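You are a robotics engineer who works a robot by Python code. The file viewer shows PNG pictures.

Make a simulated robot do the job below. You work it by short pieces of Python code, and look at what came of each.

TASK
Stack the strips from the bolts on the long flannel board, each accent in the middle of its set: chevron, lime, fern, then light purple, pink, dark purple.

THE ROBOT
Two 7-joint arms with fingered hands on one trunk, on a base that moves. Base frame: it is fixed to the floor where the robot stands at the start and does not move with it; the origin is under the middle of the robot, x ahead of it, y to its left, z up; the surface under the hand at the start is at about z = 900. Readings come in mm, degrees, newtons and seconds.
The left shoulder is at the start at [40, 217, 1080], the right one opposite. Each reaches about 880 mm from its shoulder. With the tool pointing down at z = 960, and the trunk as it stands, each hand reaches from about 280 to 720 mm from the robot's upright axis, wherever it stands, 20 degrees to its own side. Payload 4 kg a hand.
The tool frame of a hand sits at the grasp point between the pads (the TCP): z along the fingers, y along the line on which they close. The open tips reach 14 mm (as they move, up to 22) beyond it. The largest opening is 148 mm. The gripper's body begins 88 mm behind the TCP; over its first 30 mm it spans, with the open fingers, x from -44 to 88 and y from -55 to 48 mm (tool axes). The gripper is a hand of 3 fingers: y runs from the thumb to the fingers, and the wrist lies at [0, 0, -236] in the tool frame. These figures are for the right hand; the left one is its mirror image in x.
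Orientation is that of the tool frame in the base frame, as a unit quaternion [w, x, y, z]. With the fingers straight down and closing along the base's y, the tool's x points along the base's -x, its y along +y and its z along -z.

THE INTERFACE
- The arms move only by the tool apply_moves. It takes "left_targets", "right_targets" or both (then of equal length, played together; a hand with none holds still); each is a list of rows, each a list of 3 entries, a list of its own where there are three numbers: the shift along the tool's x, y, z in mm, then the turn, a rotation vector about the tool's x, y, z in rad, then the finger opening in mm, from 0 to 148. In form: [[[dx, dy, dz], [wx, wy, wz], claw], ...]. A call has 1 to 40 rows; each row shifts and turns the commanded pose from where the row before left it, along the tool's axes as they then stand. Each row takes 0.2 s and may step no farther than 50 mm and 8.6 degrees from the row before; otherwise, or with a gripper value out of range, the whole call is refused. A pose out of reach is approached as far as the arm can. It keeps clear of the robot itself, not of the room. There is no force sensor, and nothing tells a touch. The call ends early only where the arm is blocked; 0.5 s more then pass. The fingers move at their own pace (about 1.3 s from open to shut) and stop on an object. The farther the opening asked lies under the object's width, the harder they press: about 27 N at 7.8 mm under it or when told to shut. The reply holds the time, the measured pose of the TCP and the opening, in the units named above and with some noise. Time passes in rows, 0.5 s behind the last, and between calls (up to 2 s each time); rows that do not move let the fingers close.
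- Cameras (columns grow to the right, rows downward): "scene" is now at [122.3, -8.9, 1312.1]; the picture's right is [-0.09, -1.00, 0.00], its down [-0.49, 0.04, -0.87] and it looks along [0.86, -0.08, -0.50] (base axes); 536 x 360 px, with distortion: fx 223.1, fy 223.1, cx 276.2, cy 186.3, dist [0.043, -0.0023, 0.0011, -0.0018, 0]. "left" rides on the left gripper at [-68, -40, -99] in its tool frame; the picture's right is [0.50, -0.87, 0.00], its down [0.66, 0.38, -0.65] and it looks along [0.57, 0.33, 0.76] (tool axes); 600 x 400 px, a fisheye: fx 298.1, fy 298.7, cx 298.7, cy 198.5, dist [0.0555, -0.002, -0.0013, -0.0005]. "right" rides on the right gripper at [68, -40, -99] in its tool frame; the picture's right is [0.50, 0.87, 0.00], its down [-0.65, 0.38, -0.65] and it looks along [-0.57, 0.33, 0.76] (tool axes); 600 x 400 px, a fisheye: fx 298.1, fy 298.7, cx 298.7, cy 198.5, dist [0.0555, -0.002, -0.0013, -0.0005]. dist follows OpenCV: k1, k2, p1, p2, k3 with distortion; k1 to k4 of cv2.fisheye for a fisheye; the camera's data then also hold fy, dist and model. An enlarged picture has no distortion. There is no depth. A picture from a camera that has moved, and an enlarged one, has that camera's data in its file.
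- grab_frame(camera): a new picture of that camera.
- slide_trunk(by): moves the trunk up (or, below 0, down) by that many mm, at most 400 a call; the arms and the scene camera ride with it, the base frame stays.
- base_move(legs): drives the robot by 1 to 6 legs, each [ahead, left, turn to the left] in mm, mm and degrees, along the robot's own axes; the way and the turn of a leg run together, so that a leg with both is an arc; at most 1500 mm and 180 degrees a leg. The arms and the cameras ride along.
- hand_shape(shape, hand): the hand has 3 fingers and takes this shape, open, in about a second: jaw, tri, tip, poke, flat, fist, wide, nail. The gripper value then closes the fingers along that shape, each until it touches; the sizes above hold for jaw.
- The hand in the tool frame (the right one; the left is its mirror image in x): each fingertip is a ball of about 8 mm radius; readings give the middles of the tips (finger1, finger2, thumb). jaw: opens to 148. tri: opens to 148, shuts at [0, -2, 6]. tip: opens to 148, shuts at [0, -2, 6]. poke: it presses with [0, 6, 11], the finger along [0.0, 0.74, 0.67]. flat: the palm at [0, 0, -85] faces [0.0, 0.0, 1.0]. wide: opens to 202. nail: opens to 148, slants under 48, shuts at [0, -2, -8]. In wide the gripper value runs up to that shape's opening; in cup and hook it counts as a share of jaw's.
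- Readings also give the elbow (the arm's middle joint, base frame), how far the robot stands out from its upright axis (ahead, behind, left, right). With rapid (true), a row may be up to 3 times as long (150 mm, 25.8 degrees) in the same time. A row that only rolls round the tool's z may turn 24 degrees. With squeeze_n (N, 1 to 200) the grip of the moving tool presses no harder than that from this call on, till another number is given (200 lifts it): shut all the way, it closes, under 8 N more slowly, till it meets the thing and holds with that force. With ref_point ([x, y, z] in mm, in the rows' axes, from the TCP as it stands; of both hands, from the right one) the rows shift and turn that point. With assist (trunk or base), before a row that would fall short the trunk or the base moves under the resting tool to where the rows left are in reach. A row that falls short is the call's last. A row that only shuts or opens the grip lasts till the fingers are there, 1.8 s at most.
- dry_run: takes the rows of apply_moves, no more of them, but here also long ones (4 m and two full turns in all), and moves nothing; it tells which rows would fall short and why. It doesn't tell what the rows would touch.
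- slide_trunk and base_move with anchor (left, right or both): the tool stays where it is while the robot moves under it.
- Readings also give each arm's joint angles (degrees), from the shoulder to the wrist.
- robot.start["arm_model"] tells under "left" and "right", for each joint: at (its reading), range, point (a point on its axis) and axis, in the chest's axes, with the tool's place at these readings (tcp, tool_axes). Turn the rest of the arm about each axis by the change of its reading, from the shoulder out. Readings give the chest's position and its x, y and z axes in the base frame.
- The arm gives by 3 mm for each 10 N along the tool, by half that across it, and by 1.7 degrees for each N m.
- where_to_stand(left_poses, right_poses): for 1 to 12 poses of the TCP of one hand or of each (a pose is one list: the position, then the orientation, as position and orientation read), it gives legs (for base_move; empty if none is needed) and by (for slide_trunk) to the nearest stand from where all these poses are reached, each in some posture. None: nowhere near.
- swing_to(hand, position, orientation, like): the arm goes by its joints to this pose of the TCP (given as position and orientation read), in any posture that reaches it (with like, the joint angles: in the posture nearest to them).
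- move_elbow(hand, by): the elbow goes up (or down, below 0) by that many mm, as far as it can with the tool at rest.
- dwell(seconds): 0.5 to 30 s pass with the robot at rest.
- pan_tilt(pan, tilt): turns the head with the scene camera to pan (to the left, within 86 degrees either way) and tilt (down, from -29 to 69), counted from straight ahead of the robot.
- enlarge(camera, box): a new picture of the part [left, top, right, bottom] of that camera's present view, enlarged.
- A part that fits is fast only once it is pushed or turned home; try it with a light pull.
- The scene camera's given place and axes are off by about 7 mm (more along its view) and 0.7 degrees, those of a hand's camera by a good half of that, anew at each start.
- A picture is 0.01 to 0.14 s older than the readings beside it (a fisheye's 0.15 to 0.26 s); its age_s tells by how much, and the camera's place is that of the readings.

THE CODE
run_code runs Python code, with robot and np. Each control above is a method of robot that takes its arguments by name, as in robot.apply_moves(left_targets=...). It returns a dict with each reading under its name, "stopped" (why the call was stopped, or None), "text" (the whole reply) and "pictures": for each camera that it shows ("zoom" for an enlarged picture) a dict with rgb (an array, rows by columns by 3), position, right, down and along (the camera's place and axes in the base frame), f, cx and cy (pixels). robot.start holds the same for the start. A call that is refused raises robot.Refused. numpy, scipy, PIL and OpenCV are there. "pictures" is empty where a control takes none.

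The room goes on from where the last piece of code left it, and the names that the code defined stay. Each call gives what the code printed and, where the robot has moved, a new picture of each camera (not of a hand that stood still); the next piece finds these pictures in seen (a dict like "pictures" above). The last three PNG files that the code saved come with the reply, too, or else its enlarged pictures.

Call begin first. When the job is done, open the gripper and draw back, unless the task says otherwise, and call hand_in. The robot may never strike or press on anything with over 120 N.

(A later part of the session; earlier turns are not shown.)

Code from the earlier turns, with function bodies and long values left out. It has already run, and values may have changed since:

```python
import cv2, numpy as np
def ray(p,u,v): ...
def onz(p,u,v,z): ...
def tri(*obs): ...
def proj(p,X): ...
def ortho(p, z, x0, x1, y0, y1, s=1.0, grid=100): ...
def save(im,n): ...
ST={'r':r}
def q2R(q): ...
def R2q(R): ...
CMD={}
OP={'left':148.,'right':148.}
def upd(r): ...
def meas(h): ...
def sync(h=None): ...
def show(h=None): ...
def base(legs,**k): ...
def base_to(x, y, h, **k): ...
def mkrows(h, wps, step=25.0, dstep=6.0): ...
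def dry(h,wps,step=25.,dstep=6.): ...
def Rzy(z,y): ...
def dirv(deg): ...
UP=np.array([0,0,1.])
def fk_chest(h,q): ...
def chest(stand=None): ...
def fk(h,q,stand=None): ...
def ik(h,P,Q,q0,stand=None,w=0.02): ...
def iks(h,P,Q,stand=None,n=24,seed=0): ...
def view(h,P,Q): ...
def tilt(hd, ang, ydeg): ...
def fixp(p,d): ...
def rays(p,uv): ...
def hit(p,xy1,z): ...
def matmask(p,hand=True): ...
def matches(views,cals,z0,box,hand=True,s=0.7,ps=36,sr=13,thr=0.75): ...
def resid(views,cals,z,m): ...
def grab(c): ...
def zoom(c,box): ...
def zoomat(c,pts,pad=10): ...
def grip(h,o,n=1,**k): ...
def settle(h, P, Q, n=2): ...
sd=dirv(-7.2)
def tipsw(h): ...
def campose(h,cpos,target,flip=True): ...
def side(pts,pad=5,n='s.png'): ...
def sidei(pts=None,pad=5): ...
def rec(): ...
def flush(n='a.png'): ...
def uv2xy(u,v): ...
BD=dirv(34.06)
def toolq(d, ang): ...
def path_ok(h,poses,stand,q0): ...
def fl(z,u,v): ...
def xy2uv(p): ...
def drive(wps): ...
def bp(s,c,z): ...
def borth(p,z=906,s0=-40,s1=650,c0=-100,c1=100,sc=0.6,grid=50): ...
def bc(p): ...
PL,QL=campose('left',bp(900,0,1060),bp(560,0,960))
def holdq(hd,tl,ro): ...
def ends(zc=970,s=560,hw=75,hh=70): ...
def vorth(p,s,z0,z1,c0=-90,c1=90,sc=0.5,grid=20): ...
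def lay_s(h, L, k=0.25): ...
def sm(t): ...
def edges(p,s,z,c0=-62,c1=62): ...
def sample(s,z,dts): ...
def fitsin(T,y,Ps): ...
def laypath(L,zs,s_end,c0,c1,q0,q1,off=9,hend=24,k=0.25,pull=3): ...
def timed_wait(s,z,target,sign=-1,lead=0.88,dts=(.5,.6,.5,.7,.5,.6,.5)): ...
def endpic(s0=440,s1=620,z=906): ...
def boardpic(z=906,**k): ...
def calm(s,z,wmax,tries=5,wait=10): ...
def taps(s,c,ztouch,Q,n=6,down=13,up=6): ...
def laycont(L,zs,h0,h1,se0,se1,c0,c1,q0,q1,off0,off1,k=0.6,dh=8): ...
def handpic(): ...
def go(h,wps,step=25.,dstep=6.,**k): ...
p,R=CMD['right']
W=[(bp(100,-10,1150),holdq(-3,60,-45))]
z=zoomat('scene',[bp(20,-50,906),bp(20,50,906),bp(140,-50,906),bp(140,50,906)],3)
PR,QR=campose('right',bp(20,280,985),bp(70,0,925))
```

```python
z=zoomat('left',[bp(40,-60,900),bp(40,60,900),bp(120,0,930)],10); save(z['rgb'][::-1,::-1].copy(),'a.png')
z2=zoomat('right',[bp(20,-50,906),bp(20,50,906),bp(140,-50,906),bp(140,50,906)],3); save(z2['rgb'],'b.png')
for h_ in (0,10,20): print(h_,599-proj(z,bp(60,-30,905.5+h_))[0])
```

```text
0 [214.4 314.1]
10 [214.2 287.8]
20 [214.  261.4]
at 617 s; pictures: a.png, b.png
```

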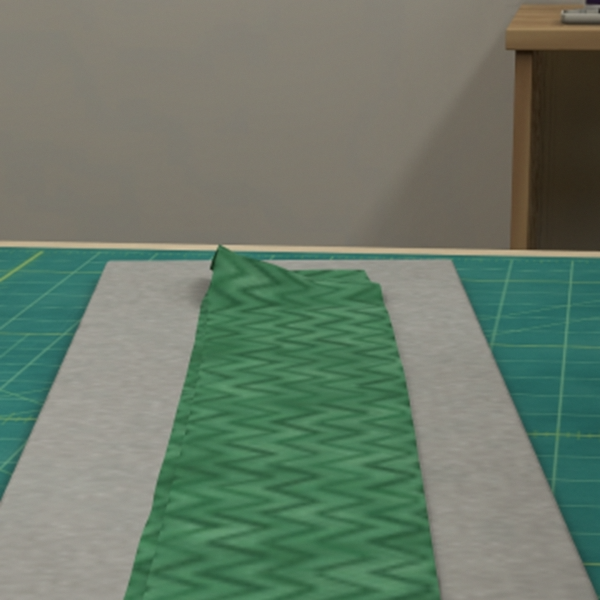

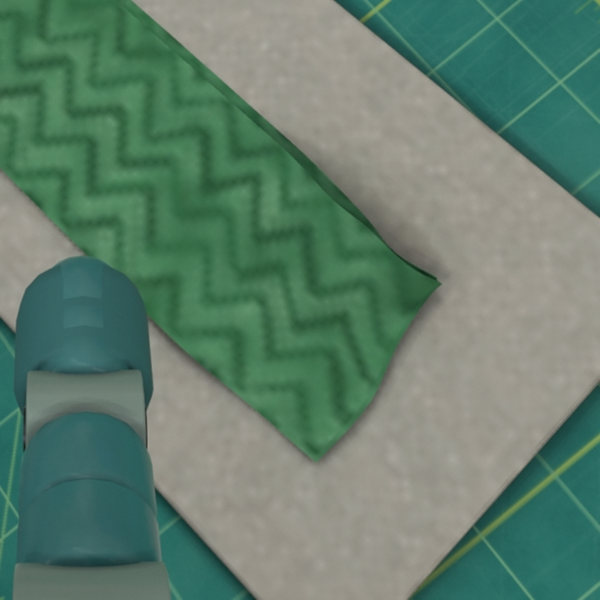

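```python
def swing(h,P,Q,like=None):
    k={'like':[float(v) for v in like]} if like is not None else {}
    r=upd(robot.swing_to(hand=h,position=[float(v) for v in P],orientation=R2q(Q),**k)); sync(h); return r
Qp=holdq(0,0,0); Pp=bp(60,-18,1080)
sol=iks('right',Pp,Qp,n=16)
for m_,q in sol[:6]: print(round(m_),q)
```

```text
42 [  90.7   39.9  -95.1   98.5 -122.2  102.9  -34.8]
35 [  85.2   40.   -86.8   98.6 -129.3  110.3  -38.6]
33 [  84.1   39.9  -85.    98.5 -130.9  112.   -39.5]
22 [ 109.5   34.4 -124.9   98.5  -97.9   76.7  -26.8]
17 [ 112.6   32.3 -130.5   98.5  -92.8   71.6  -26.3]
15 [ 113.6   31.6 -132.2   98.5  -91.1   70.   -26.3]
at 617 s; pictures: none, as the robot has not moved
```

```python
swing('right',Pp+UP*60,Qp,like=sol[0][1]); show('right'); grip('right',0)
go('right',[(bp(62,-16,960),Qp)]); settle('right',bp(62,-16,960),Qp)
def farpic(zt=930):
    z=zoomat('left',[bp(40,-60,900),bp(40,60,900),bp(120,0,zt)],10); return z['rgb'][::-1,::-1][150:400]
o=[]
go('right',[(bp(62,-16,930),Qp),(bp(58,-17,921.5),Qp)],step=3); o.append(farpic()); print(bc(meas('right')[0]))
go('right',[(bp(48,-19,921),Qp)],step=3); o.append(farpic()); print(bc(meas('right')[0]))
go('right',[(bp(46,-19,990),Qp)],step=8); robot.dwell(seconds=1); o.append(farpic())
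save(np.vstack(o),'a.png')
```

```text
right [ 502.8  101.5 1145.1] z [0.003, -0.0, -1.0] y [-1.0, 0.003, -0.003] op 145.8 err [0. 0. 0.] J [99.5, 40.3, -95.6, 99.2, -117.7, 108.5, -37.4] elb [222.0, 149.2, 1385.3]
base [441.5, 652.4, -61.4] chest [443.7, 644.3, 1334.2] t 621.1
[ 60.4 -15.5 925.3]
[ 50.8 -18.9 924.8]
at 638 s; pictures: scene, right, a.png
```

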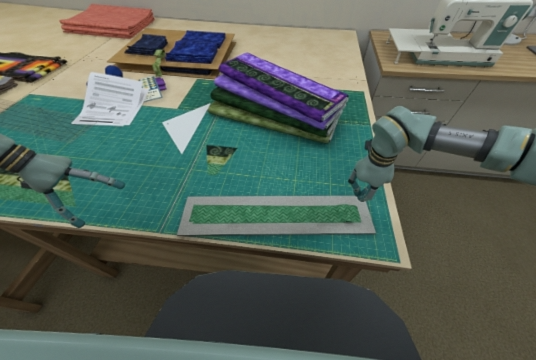

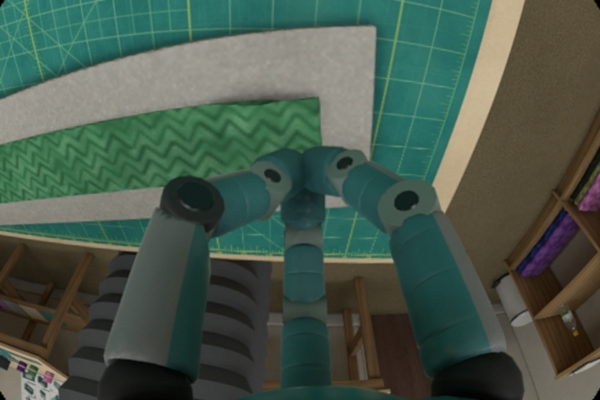

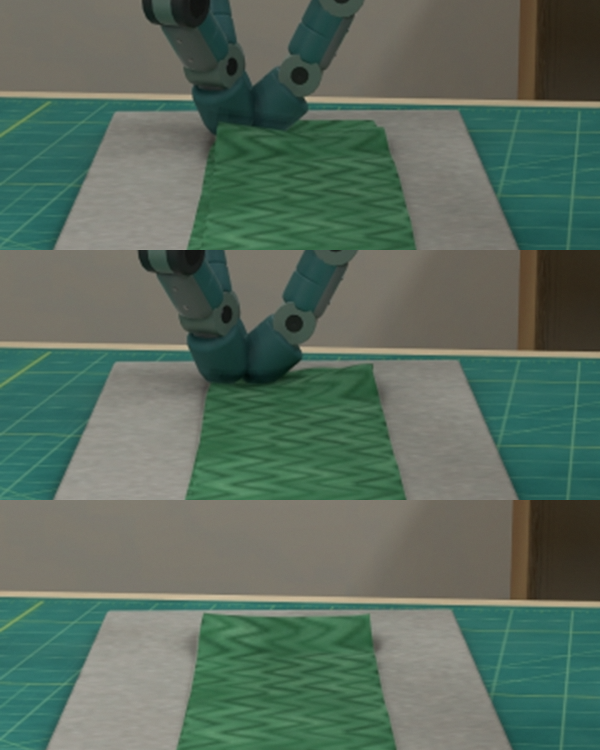

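```python
print(ST['r']['right_fingertips'])
go('right',[(bp(0,-60,1080),Qp,148)],step=20); robot.dwell(seconds=.5)
save(boardpic(),'b.png'); z2=zoomat('right',[bp(20,-50,906),bp(20,50,906),bp(140,-50,906),bp(140,50,906)],3); save(z2['rgb'],'a.png')
zs_=zoomat('scene',[bp(-10,-80,906),bp(-10,80,906),bp(140,-50,906),bp(140,50,906)],3); save(zs_['rgb'],'c.png')
```

```text
[[4.6, 3.7, 5.6], [-5.1, 2.9, 6.0], [0.7, -6.3, 4.7]]
at 641 s; pictures: scene, right, b.png, a.png, c.png
```

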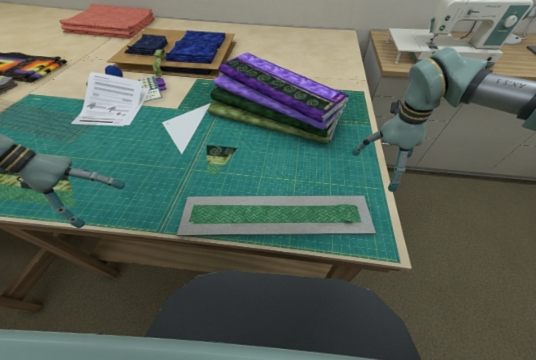

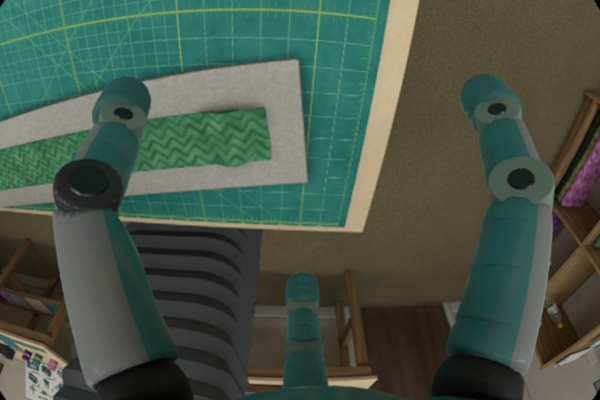

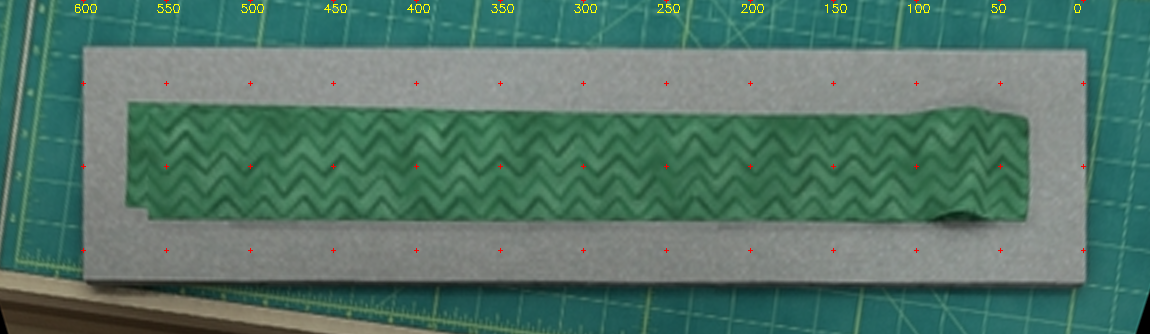

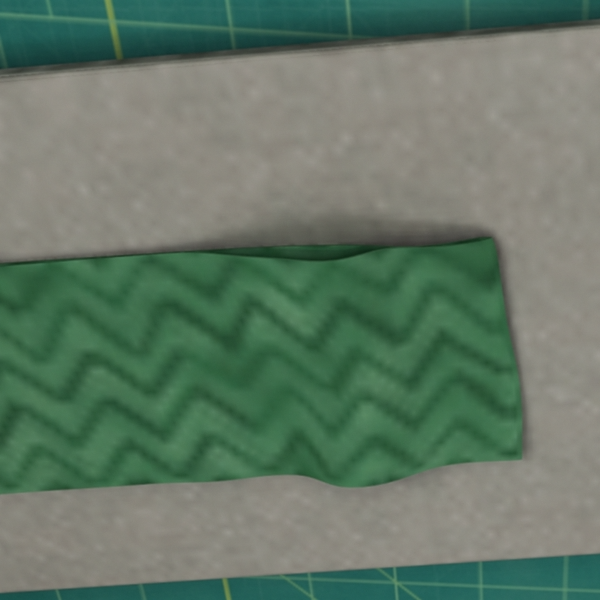

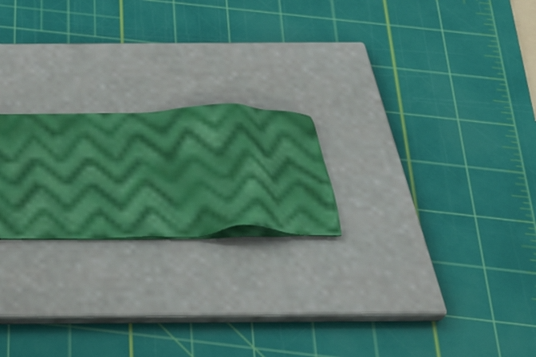

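```python
Qf_=holdq(-20,0,0)
W=[(bp(530,-3,1060),Qf_,0),(bp(530,-3,945),Qf_)]
print(dry('right',W,step=40)[:200])
go('right',W,step=25); settle('right',bp(530,-3,945),Qf_); print(ST['r']['right_fingertips'])
for zt in (928,926,925,924,923):
    go('right',[(bp(530,-3,zt),Qf_)],step=6); e=meas('right')[0][2]-zt; print(zt,round(e,1))
    if e>0.9: break
go('right',[(bp(539,-4,zt),Qf_)],step=2); print(bc(meas('right')[0]))
go('right',[(bp(539,-4,960),Qf_),(bp(400,-200,1100),Qf_)],step=20)
save(boardpic(),'b.png'); save(farpic().copy(),'a.png')
```

```text
right hand would fall short: row 14, 16, 17 (row 14: joint 2 at its end (1 is at the shoulder); short by 37.0 mm and 1.0 degrees; no clear posture reaches the last pose from here; it does with the bas
!! off by 124.7 1.5 ['right hand out of reach, approached as far as the arm can: row 21 (row 21: joint 2 at its end (1 is at the shoulder); short by 16.0 mm and 1.0 degrees)']
!! off by 119.1 1.4 ['right hand out of reach, approached as far as the arm can: row 1 (row 1: joint 2 at its end (1 is at the shoulder); short by 19.0 mm and 0.0 degrees)']
!! off by 114.3 0.9 ['right hand out of reach, approached as far as the arm can: row 1 (row 1: joint 2 at its end (1 is at the shoulder); short by 20.0 mm and 0.0 degrees)']
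[[5.1, 3.1, 6.1], [-5.2, 3.4, 6.5], [-0.6, -5.4, 5.5]]
!! off by 114.4 0.8 []
928 107.9
!! off by 117.4 0.9 ['right hand out of reach, approached as far as the arm can: row 2 (row 2: joint 2 at its end (1 is at the shoulder); short by 3.0 mm and 0.0 degrees)']
[ 492.7   -6.3 1035.9]
!! off by 106.9 0.7 ['right hand out of reach, approached as far as the arm can: row 10 (row 10: joint 2 at its end (1 is at the shoulder); short by 20.0 mm and 0.0 degrees)']
at 653 s; pictures: scene, right, b.png, a.png
```

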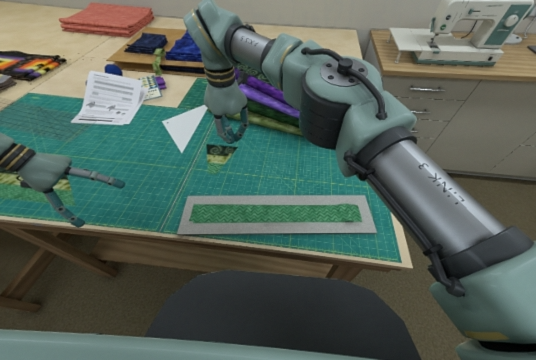

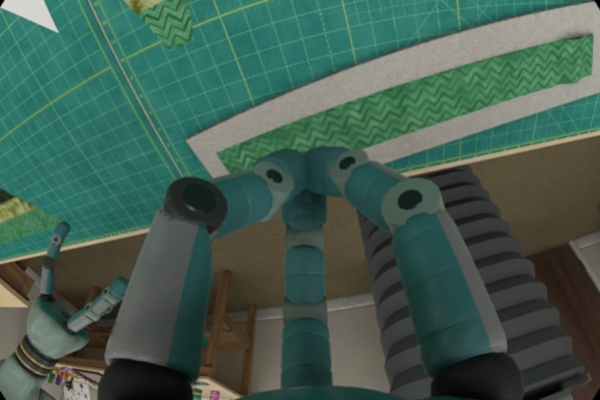

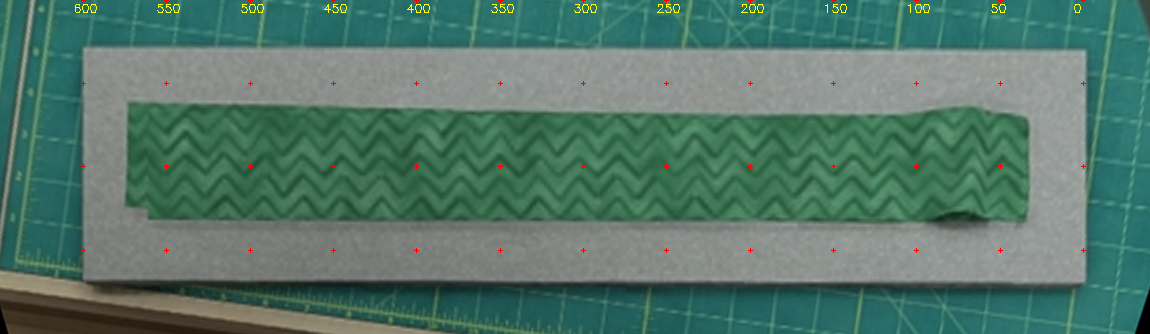

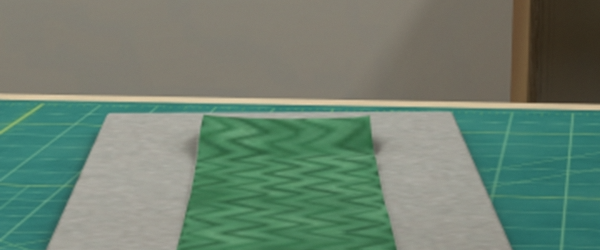

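```python
class Halt(Exception): pass
def go(h,wps,step=25.,dstep=6.,tol=6,**k):
    rows,end,op=mkrows(h,wps,step,dstep)
    for i in range(0,len(rows),40):
        t_=robot.dry_run(**{h+'_targets':rows[i:i+40]})['text']
        if 'every row is in reach' not in t_:
            if i: sync(h)
            raise Halt(t_[:300])
        r=upd(robot.apply_moves(**{h+'_targets':rows[i:i+40]},**k)); OP[h]=rows[min(i+39,len(rows)-1)][2]
        if r['stopped'] or 'out of reach' in r['text']:
            sync(h); raise Halt(str(r['stopped'])+str([l for l in r['text'].split('\n') if 'reach' in l]))
    CMD[h]=end; OP[h]=op
    e=np.linalg.norm(meas(h)[0]-CMD[h][0])
    if e>tol: print('!! off by',meas(h)[0]-CMD[h][0])
    return r
sync()
go('right',[(bp(60,-120,1150),holdq(0,0,0))],step=30)
Ql=tilt(0,0,170); go('left',[(bp(650,0,1040),Ql,0),(bp(530,-3,950),Ql)],step=25); grip('left',0); settle('left',bp(530,-3,950),Ql); show('left'); print(ST['r']['left_fingertips'])
def touch(h,P,Q,z0,z1,thr=1.0):
    for zt in np.arange(z0,z1-.1,-1.):
        go(h,[([P[0],P[1],zt],Q)],step=6); e=meas(h)[0][2]-zt; print(zt,round(e,1),end='; ')
        if e>thr: break
    print(); return zt
zt=touch('left',bp(530,-3,0),Ql,927,921)
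go('left',[(bp(539,-4,zt),Ql)],step=2); print(bc(meas('left')[0]))
go('left',[(bp(539,-4,960),Ql),(bp(700,0,1050),Ql),(PL,QL,148)],step=20)
save(boardpic(),'b.png'); save(farpic().copy(),'a.png')
```

```text
left [883.8 379.5 949. ] z [-0.006, 0.0, -1.0] y [-0.986, 0.168, 0.006] op 0.2 err [ 0.   1.7 -1. ] J [66.7, 50.3, -84.4, 107.9, -138.4, 99.2, 79.2] elb [992.3, 634.6, 1232.9]
base [441.5, 652.4, -61.4] chest [443.2, 642.7, 1330.4] t 663.5
[[-5.3, 1.9, 5.9], [5.3, 2.5, 5.4], [0.5, -5.7, 5.5]]
927.0 1.0; 926.0 -0.3; 925.0 0.5; 924.0 0.8; 923.0 1.7; 
[537.6  -4.5 925. ]
at 673 s; pictures: scene, right, b.png, a.png
```

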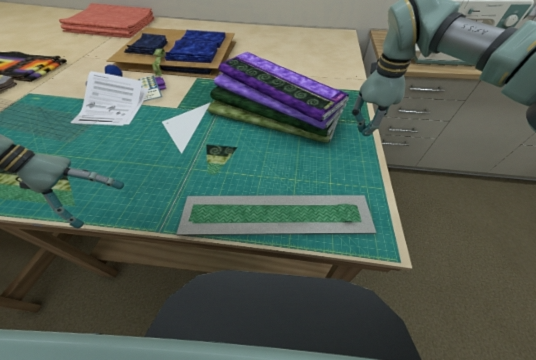

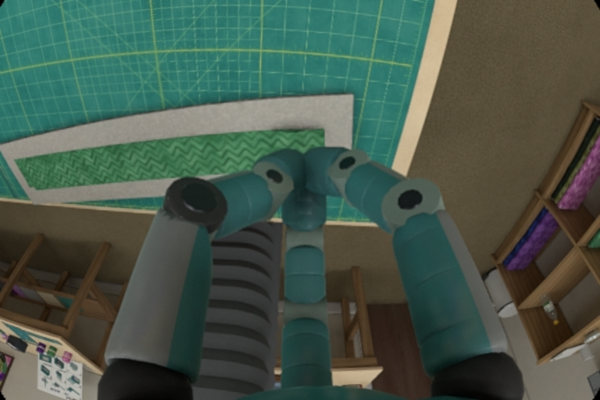

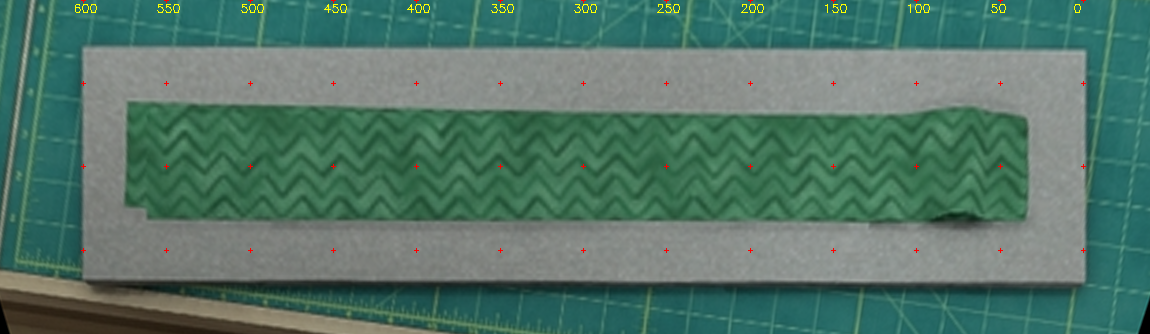

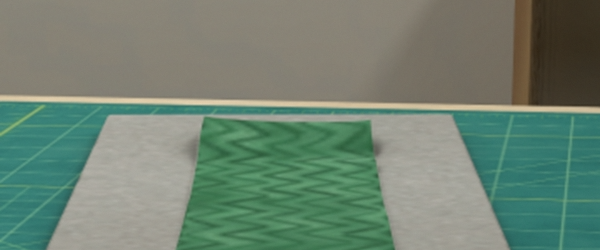

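```python
def rel(a,l,z): x,y,h=ST['r']['robot x, y, heading']; return np.array([x,y,0])+a*dirv(h)+l*dirv(h+90)+UP*z
def hd(): return ST['r']['robot x, y, heading'][2]
def leftpark(): go('left',[(meas('left')[0]+UP*60,None),(rel(380,300,1250),tilt(hd(),15,hd()+200))],step=35,dstep=7)
leftpark(); go('right',[(rel(480,-120,1250),holdq(hd()-20,0,0),40)],step=35,dstep=7); show()
def toA(): return drive([(xy2uv(ST['r']['robot x, y, heading'])[0],-400,hd()),(-400,-400,24.5),(-400,340,24.5),(-335,340,24.5)])
def toB(): return drive([(-400,xy2uv(ST['r']['robot x, y, heading'])[1],hd()),(-400,-400,-61.5),(305,-400,-61.5),(305,-352,-61.5)])
upd(robot.pan_tilt(pan=-12,tilt=42)); toA(); show()
```

```text
left [ 888.5  462.6 1250.9] z [0.116, -0.226, -0.967] y [-0.739, 0.631, -0.236] op 147.9 err [1.7 0.2 0.9] J [103.6, 66.5, -70.8, 132.4, -124.9, 129.8, 40.5] elb [1011.7, 730.6, 1379.3]
right [ 565.2  172.  1245.7] z [0.006, 0.0, -1.0] y [-0.154, 0.988, -0.0] op 40.4 err [-0.6 -1.5 -4.3] J [101.8, 28.8, -77.8, 98.8, -126.2, 133.4, 43.4] elb [292.8, 153.2, 1398.8]
base [441.5, 652.4, -61.4] chest [443.7, 644.3, 1327.5] t 678.6
at [-332.8  339.5] [165.8, -249.7, 24.3] 696.1
left [ 382.6  179.1 1250. ] z [0.236, 0.101, -0.967] y [-0.687, -0.686, -0.239] op 147.9 err [0. 0. 0.] J [103.5, 66.6, -70.8, 132.4, -124.9, 129.8, 40.5] elb [131.7, 324.4, 1376.2]
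right [ 648.  -164.5 1248.1] z [0.003, 0.006, -1.0] y [-0.997, -0.081, -0.003] op 40.4 err [0. 0. 0.] J [101.8, 28.8, -77.9, 98.8, -126.2, 133.3, 43.3] elb [650.8, -437.5, 1403.5]
base [165.8, -249.7, 24.3] chest [168.3, -249.5, 1326.8] t 696.1
at 696 s; pictures: scene, right, left
```

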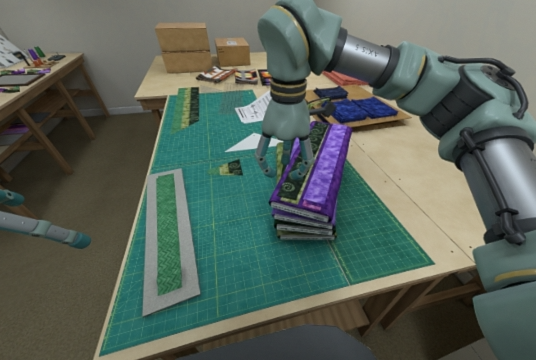

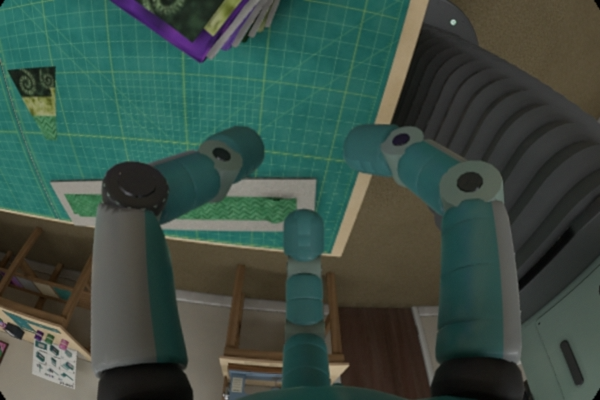

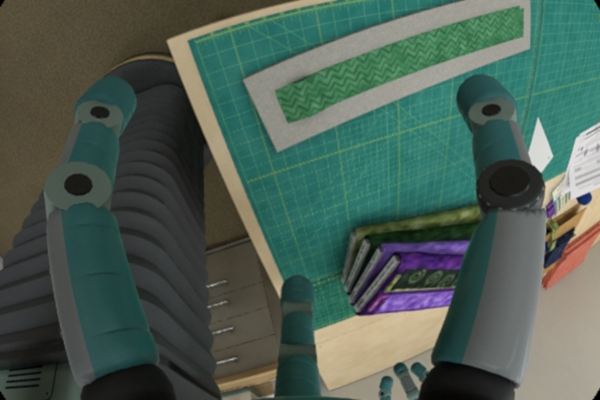

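```python
sc_=dirv(82.8); E0=np.array([754.6,-172.5,0])
def sp(s,c,z): return E0+sd*s+sc_*c+UP*z
def spc(p): q=np.array(p)-E0; return np.array([q@sd,q@sc_,q[2]])
def gorth(p,O,D,z,s0,s1,c0,c1,sc=0.3,grid=20,gam=0.6):
    C_=np.cross(UP,D); ss=np.arange(s1,s0,-sc); cs=np.arange(c0,c1,sc); Cc,Ss=np.meshgrid(cs,ss,indexing='ij')
    uv=proj(p,O+Ss.reshape(-1,1)*D+Cc.reshape(-1,1)*C_+UP*z).reshape(Ss.shape+(2,)).astype(np.float32)
    im=cv2.remap(np.ascontiguousarray(p['rgb']),uv[...,0],uv[...,1],cv2.INTER_CUBIC); im=np.clip(255*(im/255.)**gam,0,255).astype(np.uint8)
    for s_ in np.arange(np.ceil(s0/grid)*grid,s1,grid):
        x=int((s1-s_)/sc); cv2.putText(im,str(int(s_)),(x-10,12),0,0.4,(255,255,0),1)
        for c_ in np.arange(np.ceil(c0/grid)*grid,c1,grid): cv2.drawMarker(im,(x,int((c_-c0)/sc)),(255,0,0),cv2.MARKER_CROSS,5,1)
    for c_ in np.arange(np.ceil(c0/grid)*grid,c1,grid): cv2.putText(im,str(int(c_)),(2,int((c_-c0)/sc)+4),0,0.4,(255,255,0),1)
    return im
PLA,QLA=campose('left',np.array([590,85,1078.]),[790,-170,1060])
go('left',[(PLA+UP*80,QLA),(PLA,QLA)],step=30)
Q=holdq(-7.2,0,0)
def topview(s,c,z=1057,s0=-50,s1=130,cw=60):
    go('right',[(sp(s-20,c-45,1150),Q,148)],step=25); robot.dwell(seconds=.5)
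    zr=zoomat('right',[sp(s0,c-cw,z),sp(s0,c+cw,z),sp(s1,c-cw,z),sp(s1,c+cw,z)],0); return zr,gorth(zr,E0,sd,z,s0,s1,c-cw,c+cw)
zr,im=topview(40,0,1057); save(im,'a.png')
print(spc([749.6,-128.6,1059]),spc([739.9,-189.9,1058]),spc([727,-196.2,1056]),spc([735.1,-143.6,1056]))
```

```text
[ -10.5   42.9 1059. ] [ -12.4  -19.1 1058. ] [ -24.4  -27.  1056. ] [ -23.    26.2 1056. ]
at 703 s; pictures: scene, right, left, a.png
```

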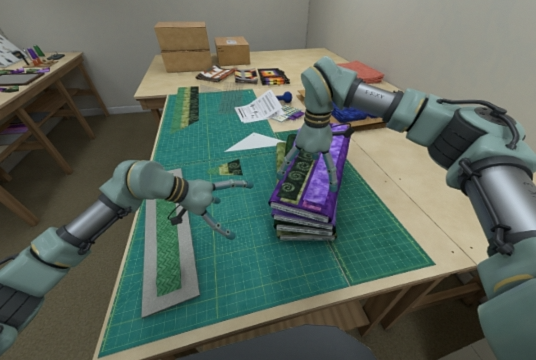

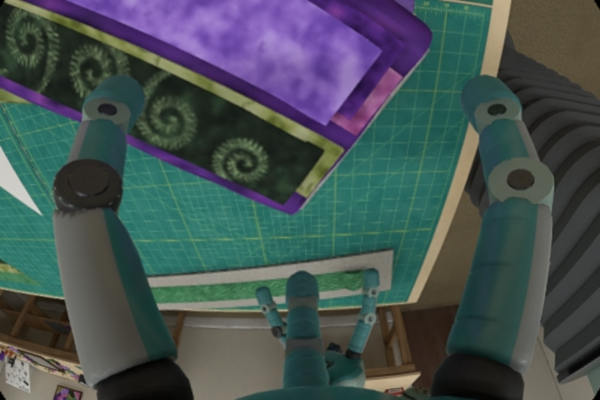

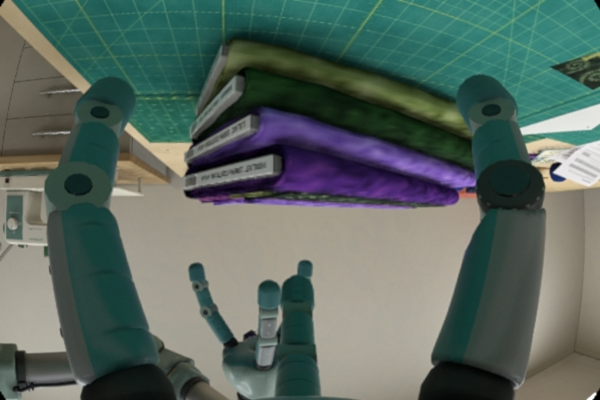

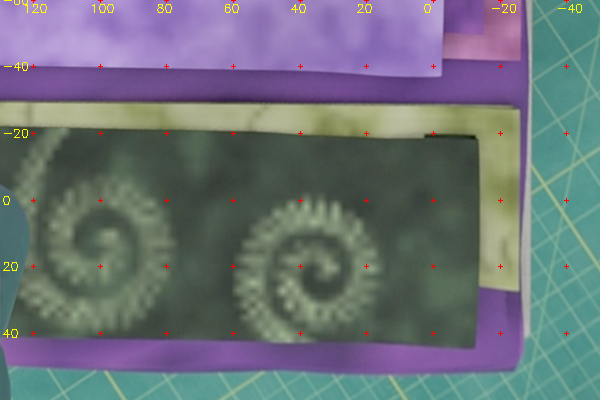

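```python
ims=[];ims2=[]
def rec(s0=-30,s1=130,c=10):
    z=zoomat('left',[sp(s0,c+30,1045),sp(s1,c+30,1045),sp(s0,c-30,1045),sp(40,c,1100)],3)['rgb'][::-1,::-1]; H=z.shape[0]
    ims.append(cv2.resize(z[int(H*.22):int(H*.67)],(600,270))); ims2.append(cv2.resize(zoom('right',[160,50,480,274])['rgb'],(386,270)))
    ims[-1]=np.clip(255*(ims[-1]/255.)**0.7,0,255).astype(np.uint8); ims2[-1]=np.clip(255*(ims2[-1]/255.)**0.7,0,255).astype(np.uint8)
def above(P,Q,o,zh=1092,h='right'):
    go(h,[([P[0],P[1],zh+25],Q,o+6)],step=25); grip(h,o,2); go(h,[([P[0],P[1],zh],Q)],step=12); settle(h,np.array([P[0],P[1],zh]),Q); print('tips',ST['r'][h+'_fingertips'])
P=sp(55,9,0); above(P,Q,30)
zt=touch('right',P,Q,1074,1066,thr=1.2); rec()
for o in (22,14,6,0):
    r=grip('right',o,1); print(o,round(meas('right')[0][2],1),r['right_opening'],r['right_fingertips'])
rec()
go('right',[([P[0],P[1],1086],Q)],step=4); rec(); flush()
```

```text
tips [[19.3, 10.4, 4.8], [-18.4, 11.4, 5.7], [0.0, -23.7, 6.2]]
1074.0 -0.8; 1073.0 -0.1; 1072.0 0.8; 1071.0 0.0; 1070.0 0.8; 1069.0 1.4; 
22 1070.3 18.9 [[14.4, 8.8, 5.8], [-15.7, 7.7, 5.6], [0.0, -17.5, 6.0]]
14 1068.8 13.0 [[9.2, 4.4, 3.8], [-8.9, 4.7, 4.3], [-0.3, -12.2, 4.5]]
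6 1068.9 7.7 [[7.3, 3.8, 4.6], [-6.7, 4.4, 3.6], [-0.3, -9.2, 5.0]]
0 1072.9 0.0 [[6.4, 4.0, 8.1], [-6.1, 2.7, 8.5], [0.4, -5.6, 7.8]]
at 719 s; pictures: scene, right, a.png
```

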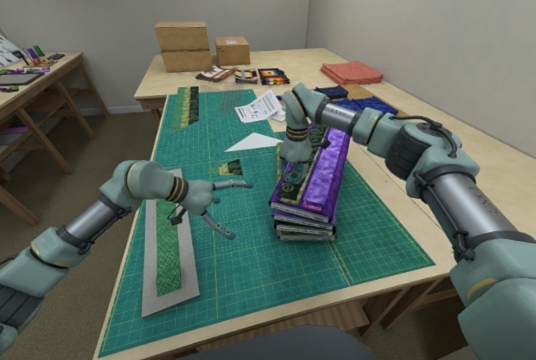

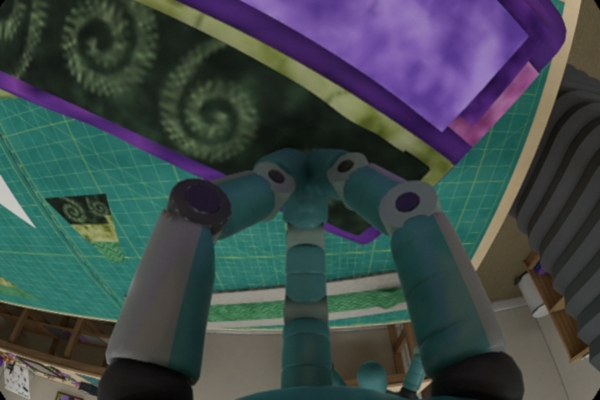

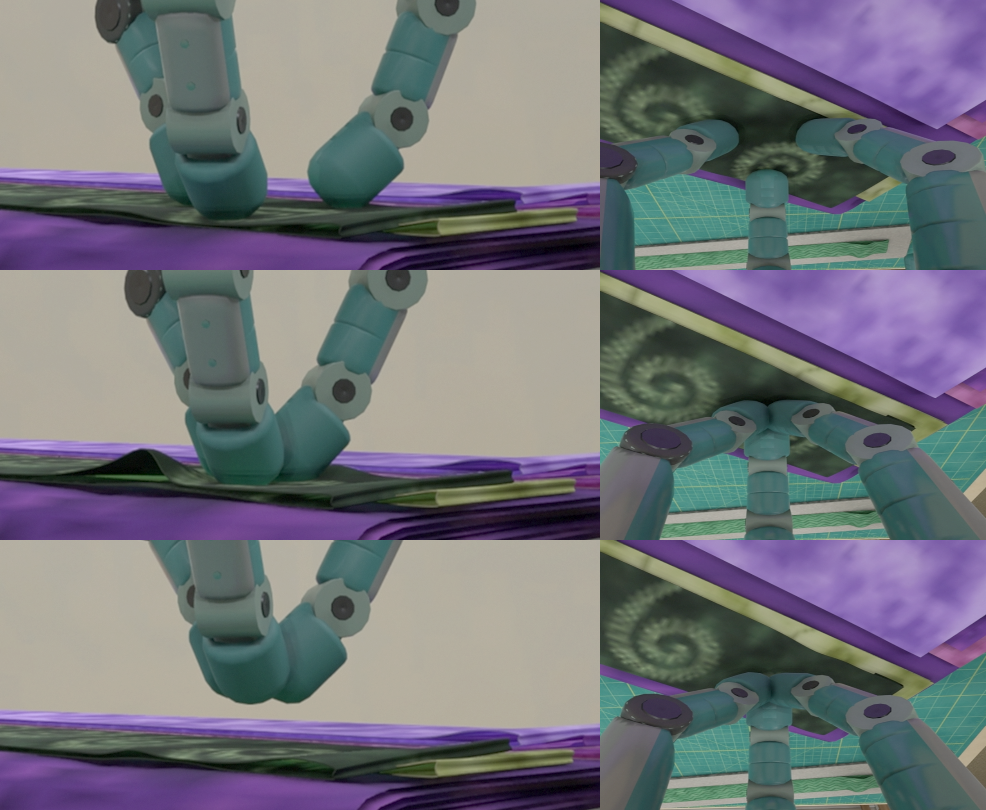

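```python
P=sp(25,11,0); above(P,Q,40)
zt=touch('right',P,Q,1073,1066,thr=1.4); rec()
for o in (32,24,16,8,0):
    r=grip('right',o,2); print(o,round(meas('right')[0][2],1),r['right_opening'],r['right_fingertips'])
    if o==24: rec()
rec()
go('right',[([P[0],P[1],1090],Q)],step=4); rec(); flush()
```

```text
tips [[23.8, 14.0, 6.7], [-24.0, 14.3, 6.6], [0.0, -28.3, 5.3]]
1073.0 0.5; 1072.0 -0.4; 1071.0 0.9; 1070.0 -0.3; 1069.0 0.3; 1068.0 1.6; 
32 1068.5 19.6 [[11.2, 6.2, 3.0], [-10.6, 6.4, 3.2], [-0.1, -12.3, 2.3]]
24 1069.6 24.7 [[17.5, 9.7, 6.0], [-19.0, 10.9, 5.9], [-0.5, -20.6, 6.2]]
16 1069.1 16.6 [[7.7, 1.9, 1.3], [-8.1, 2.9, 2.1], [0.0, -10.1, 3.0]]
8 1069.5 13.1 [[7.7, 1.9, 1.3], [-8.1, 2.9, 2.1], [0.4, -9.5, 2.8]]
0 1069.5 12.6 [[6.7, 1.7, 1.9], [-7.3, 3.6, 2.6], [0.4, -9.5, 2.8]]
STOPPED: stopped in row 4 (right hand): the arm was blocked; the commanded pose is now the measured one
Traceback (most recent call last):
  File "code78", line 8, in <module>
    go('right',[([P[0],P[1],1090],Q)],step=4); rec(); flush()
    ~~^^^^^^^^^^^^^^^^^^^^^^^^^^^^^^^^^^^^^^^
  File "code74", line 12, in go
    sync(h); raise Halt(str(r['stopped'])+str([l for l in r['text'].split('\n') if 'reach' in l]))
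             ^^^^^^^^^^^^^^^^^^^^^^^^^^^^^^^^^^^^^^^^^^^^^^^^^^^^^^^^^^^^^^^^^^^^^^^^^^^^^^^^^^^^^
Halt: stopped in row 4 (right hand): the arm was blocked; the commanded pose is now the measured one[]
at 736 s; pictures: scene, right, 866_zoom.png, 871_zoom.png, 872_zoom.png
```

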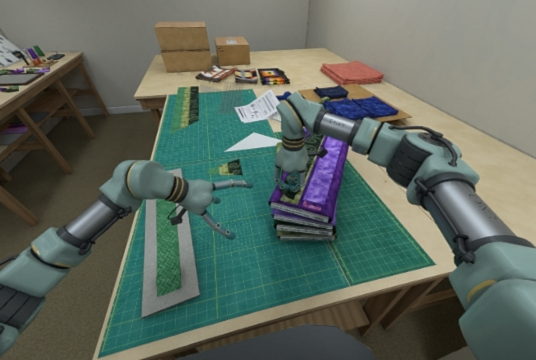

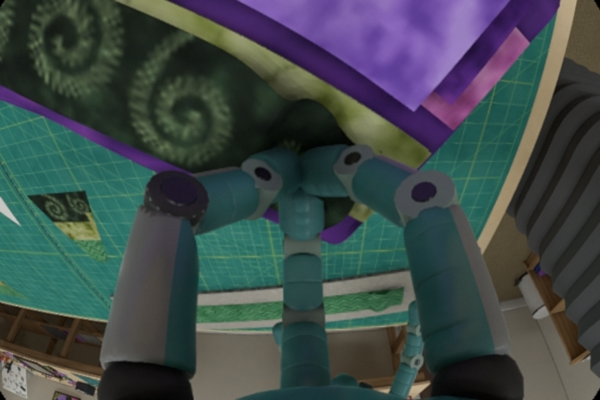

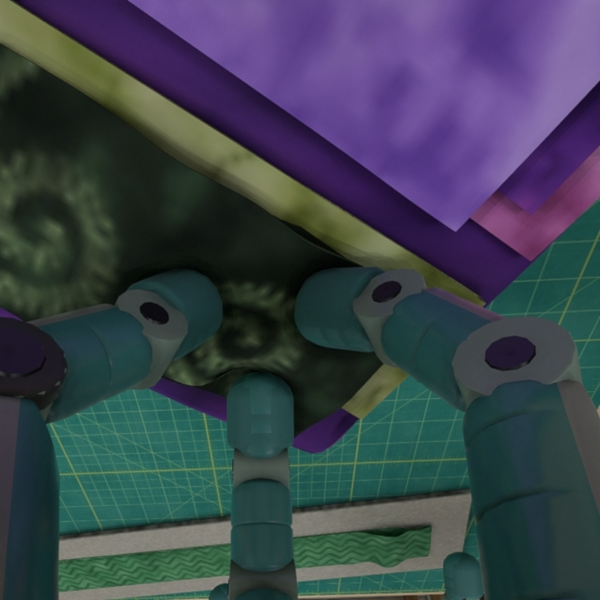

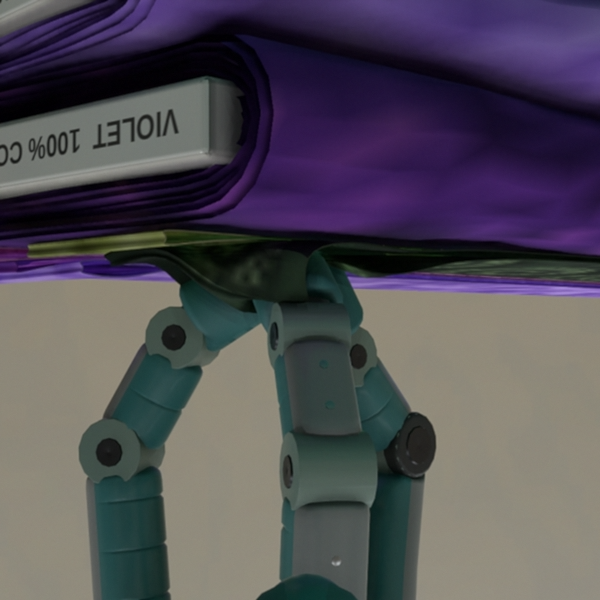

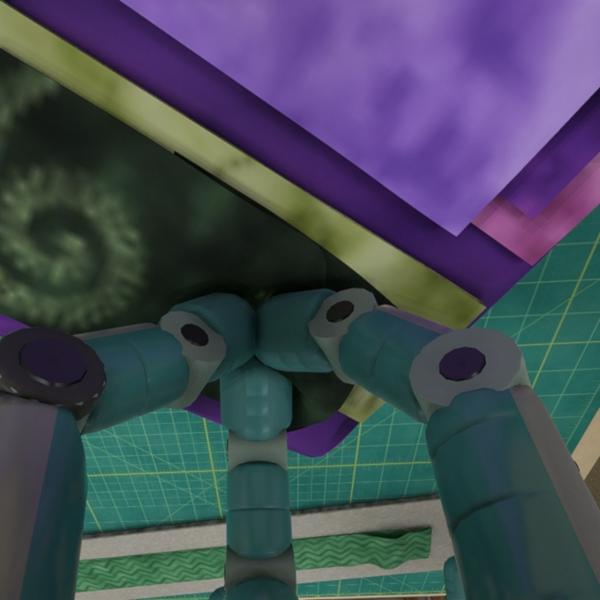

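```python
print(ST['r']['text']); rec(); flush()
p=meas('right')[0]; z=zoomat('scene',[p+[-60,50,-30],p+[-60,-60,-30],p+[40,0,30]],4); save(np.clip(255*(z['rgb']/255.)**0.7,0,255).astype(np.uint8),'b.png')
```

```text
time_s: 735.5
left_position: [671.7, -13.8, 1066.8]
left_orientation: [0.255, 0.903, -0.175, 0.297]
left_opening: 147.9
left_shape: jaw
left_fingertips: [[-71.1, 40.9, 6.0], [70.8, 41.2, 5.4], [0.4, -81.9, 6.1]]
left_joint angles: [56.0, 28.3, -53.2, 95.0, -123.5, 78.8, 72.6]
left_elbow: [312.5, 216.8, 1152.6]
right_position: [781.5, -164.4, 1073.3]
right_orientation: [0.002, -0.661, 0.751, -0.001]
right_opening: 12.5
right_shape: jaw
right_fingertips: [[6.7, 1.7, 1.9], [-7.3, 3.6, 2.6], [0.4, -9.5, 2.8]]
right_joint angles: [83.7, 26.8, -81.0, 74.1, -135.8, 115.2, 39.8]
right_elbow: [655.2, -417.2, 1296.5]
right joints allow a turn about the tool's z of: [150.0, -220.0]
trunk travel left (down, up): [-498.0, 7.0]
robot x, y, heading: [166.0, -249.7, 24.3]
stands out: [652.0, 276.0, 448.0, 428.0]
chest position: [171.6, -249.4, 1327.6]
chest axes: [[0.9115, 0.4114, -0.0052], [-0.4114, 0.9115, 0.0001], [0.0048, 0.0021, 1.0]]
head pan, tilt: [-12.0, 42.1]
stopped in row 4 (right hand): the arm was blocked; the commanded pose is now the measured one
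at 736 s; pictures: a.png, b.png
```

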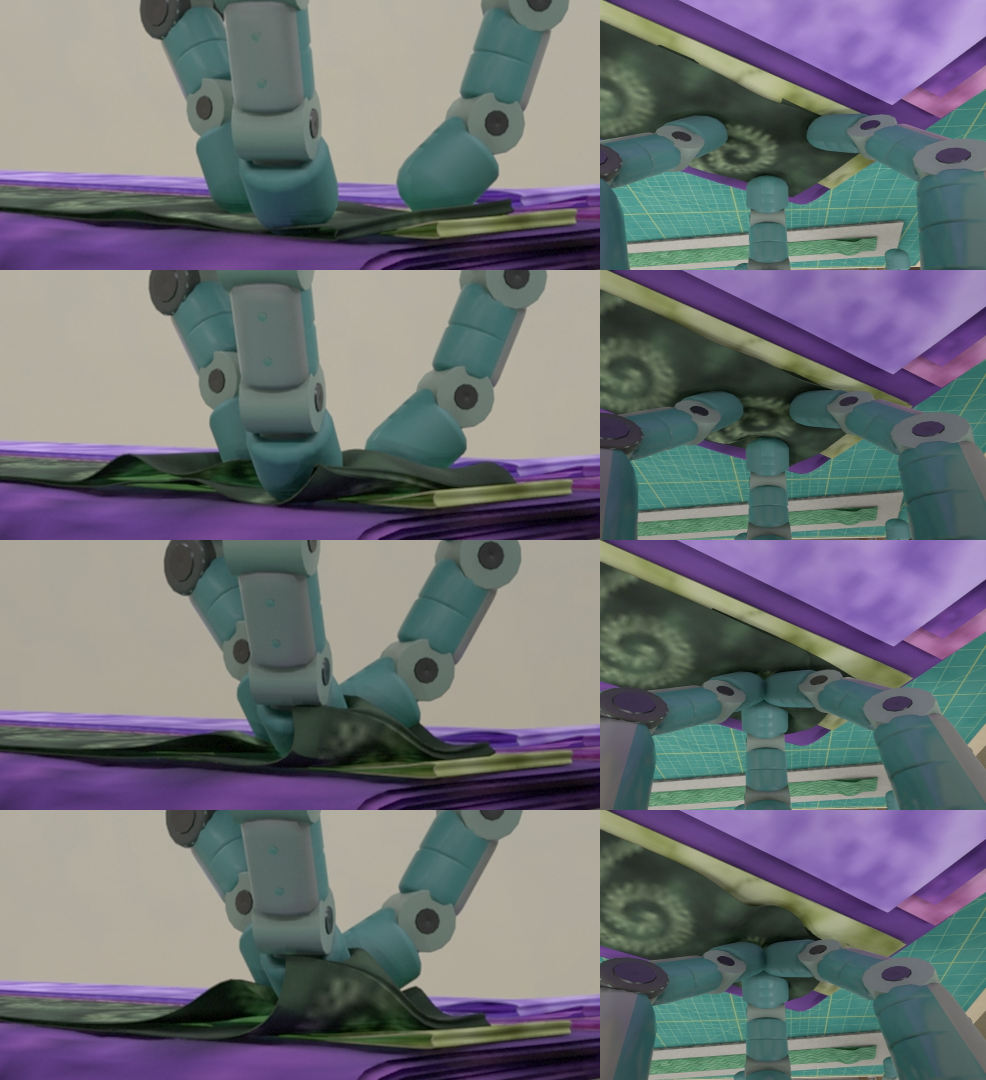

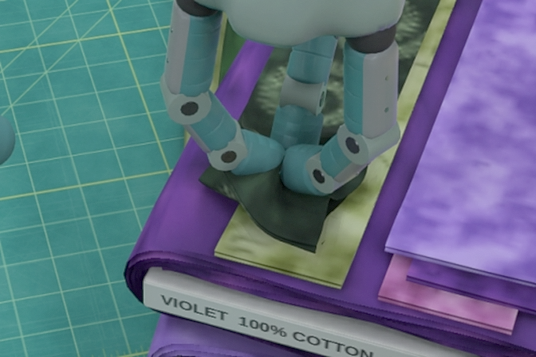

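```python
p0=meas('right')[0]
for dz in (3,6,9,12,16):
    r=go('right',[(p0+UP*dz,Q)]); e=meas('right')[0]-CMD['right'][0]; print(dz,e,r['right_opening'],r['right_fingertips'])
    if e[2]<-3: break
rec(); flush()
```

```text
3 [ 1.9 -0.6 -1.2] 12.5 [[6.7, 1.7, 1.9], [-7.3, 3.6, 2.6], [0.4, -9.5, 2.8]]
6 [-0.2 -0.3 -1.1] 12.5 [[6.7, 1.7, 1.9], [-7.3, 3.6, 2.6], [0.4, -9.5, 2.8]]
9 [ 0.8 -1.9  0.1] 12.5 [[6.7, 1.7, 1.9], [-7.3, 3.6, 2.6], [0.4, -9.5, 2.8]]
12 [-0.4  0.2  0.1] 12.5 [[6.7, 1.7, 1.9], [-7.3, 3.6, 2.6], [0.4, -9.5, 2.8]]
16 [ 0.7 -1.3 -0.9] 12.5 [[6.7, 1.7, 1.9], [-7.3, 3.6, 2.6], [0.4, -9.5, 2.8]]
at 739 s; pictures: scene, right, a.png
```

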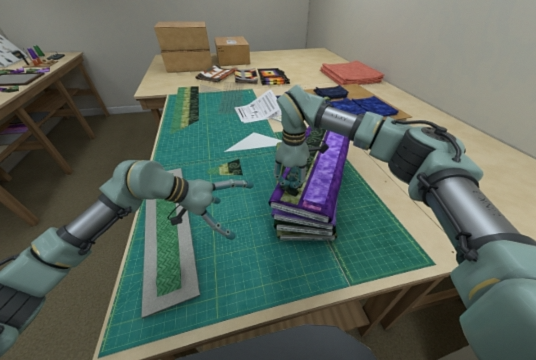

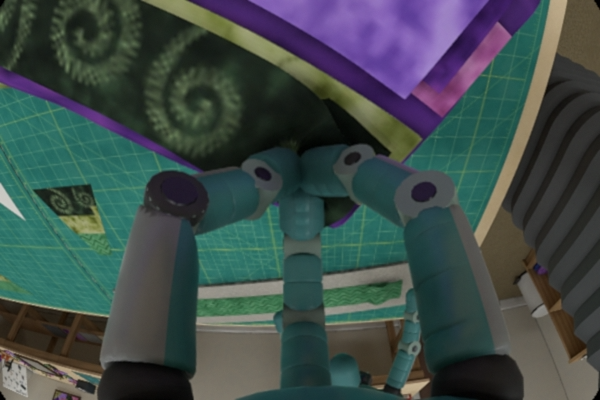

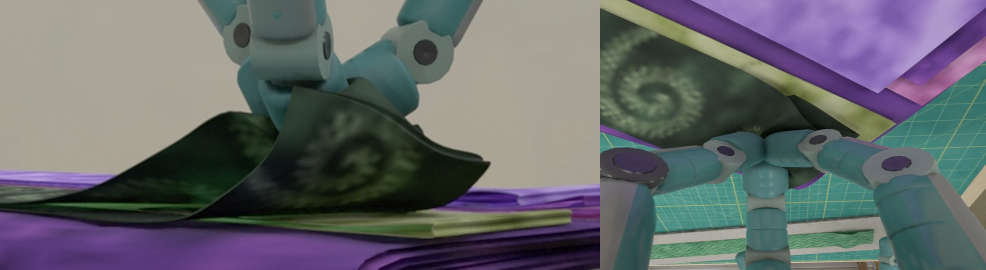

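```python
go('right',[(sp(40,11,1096),Q),(sp(57,11,1084),Q),(sp(58,11,1077),Q)],step=5); rec()
grip('right',24,3); go('right',[(sp(58,11,1110),Q)],step=8); rec()
zr,im=topview(45,10,1066); save(im,'b.png'); rec(); flush()
zs1=zoomat('scene',[sp(-30,60,1055),sp(-30,-40,1055),sp(110,60,1070),sp(110,-40,1070)],2); save(np.clip(255*(zs1['rgb']/255.)**0.6,0,255).astype(np.uint8),'c.png')
```

```text
at 746 s; pictures: scene, right, b.png, a.png, c.png
```

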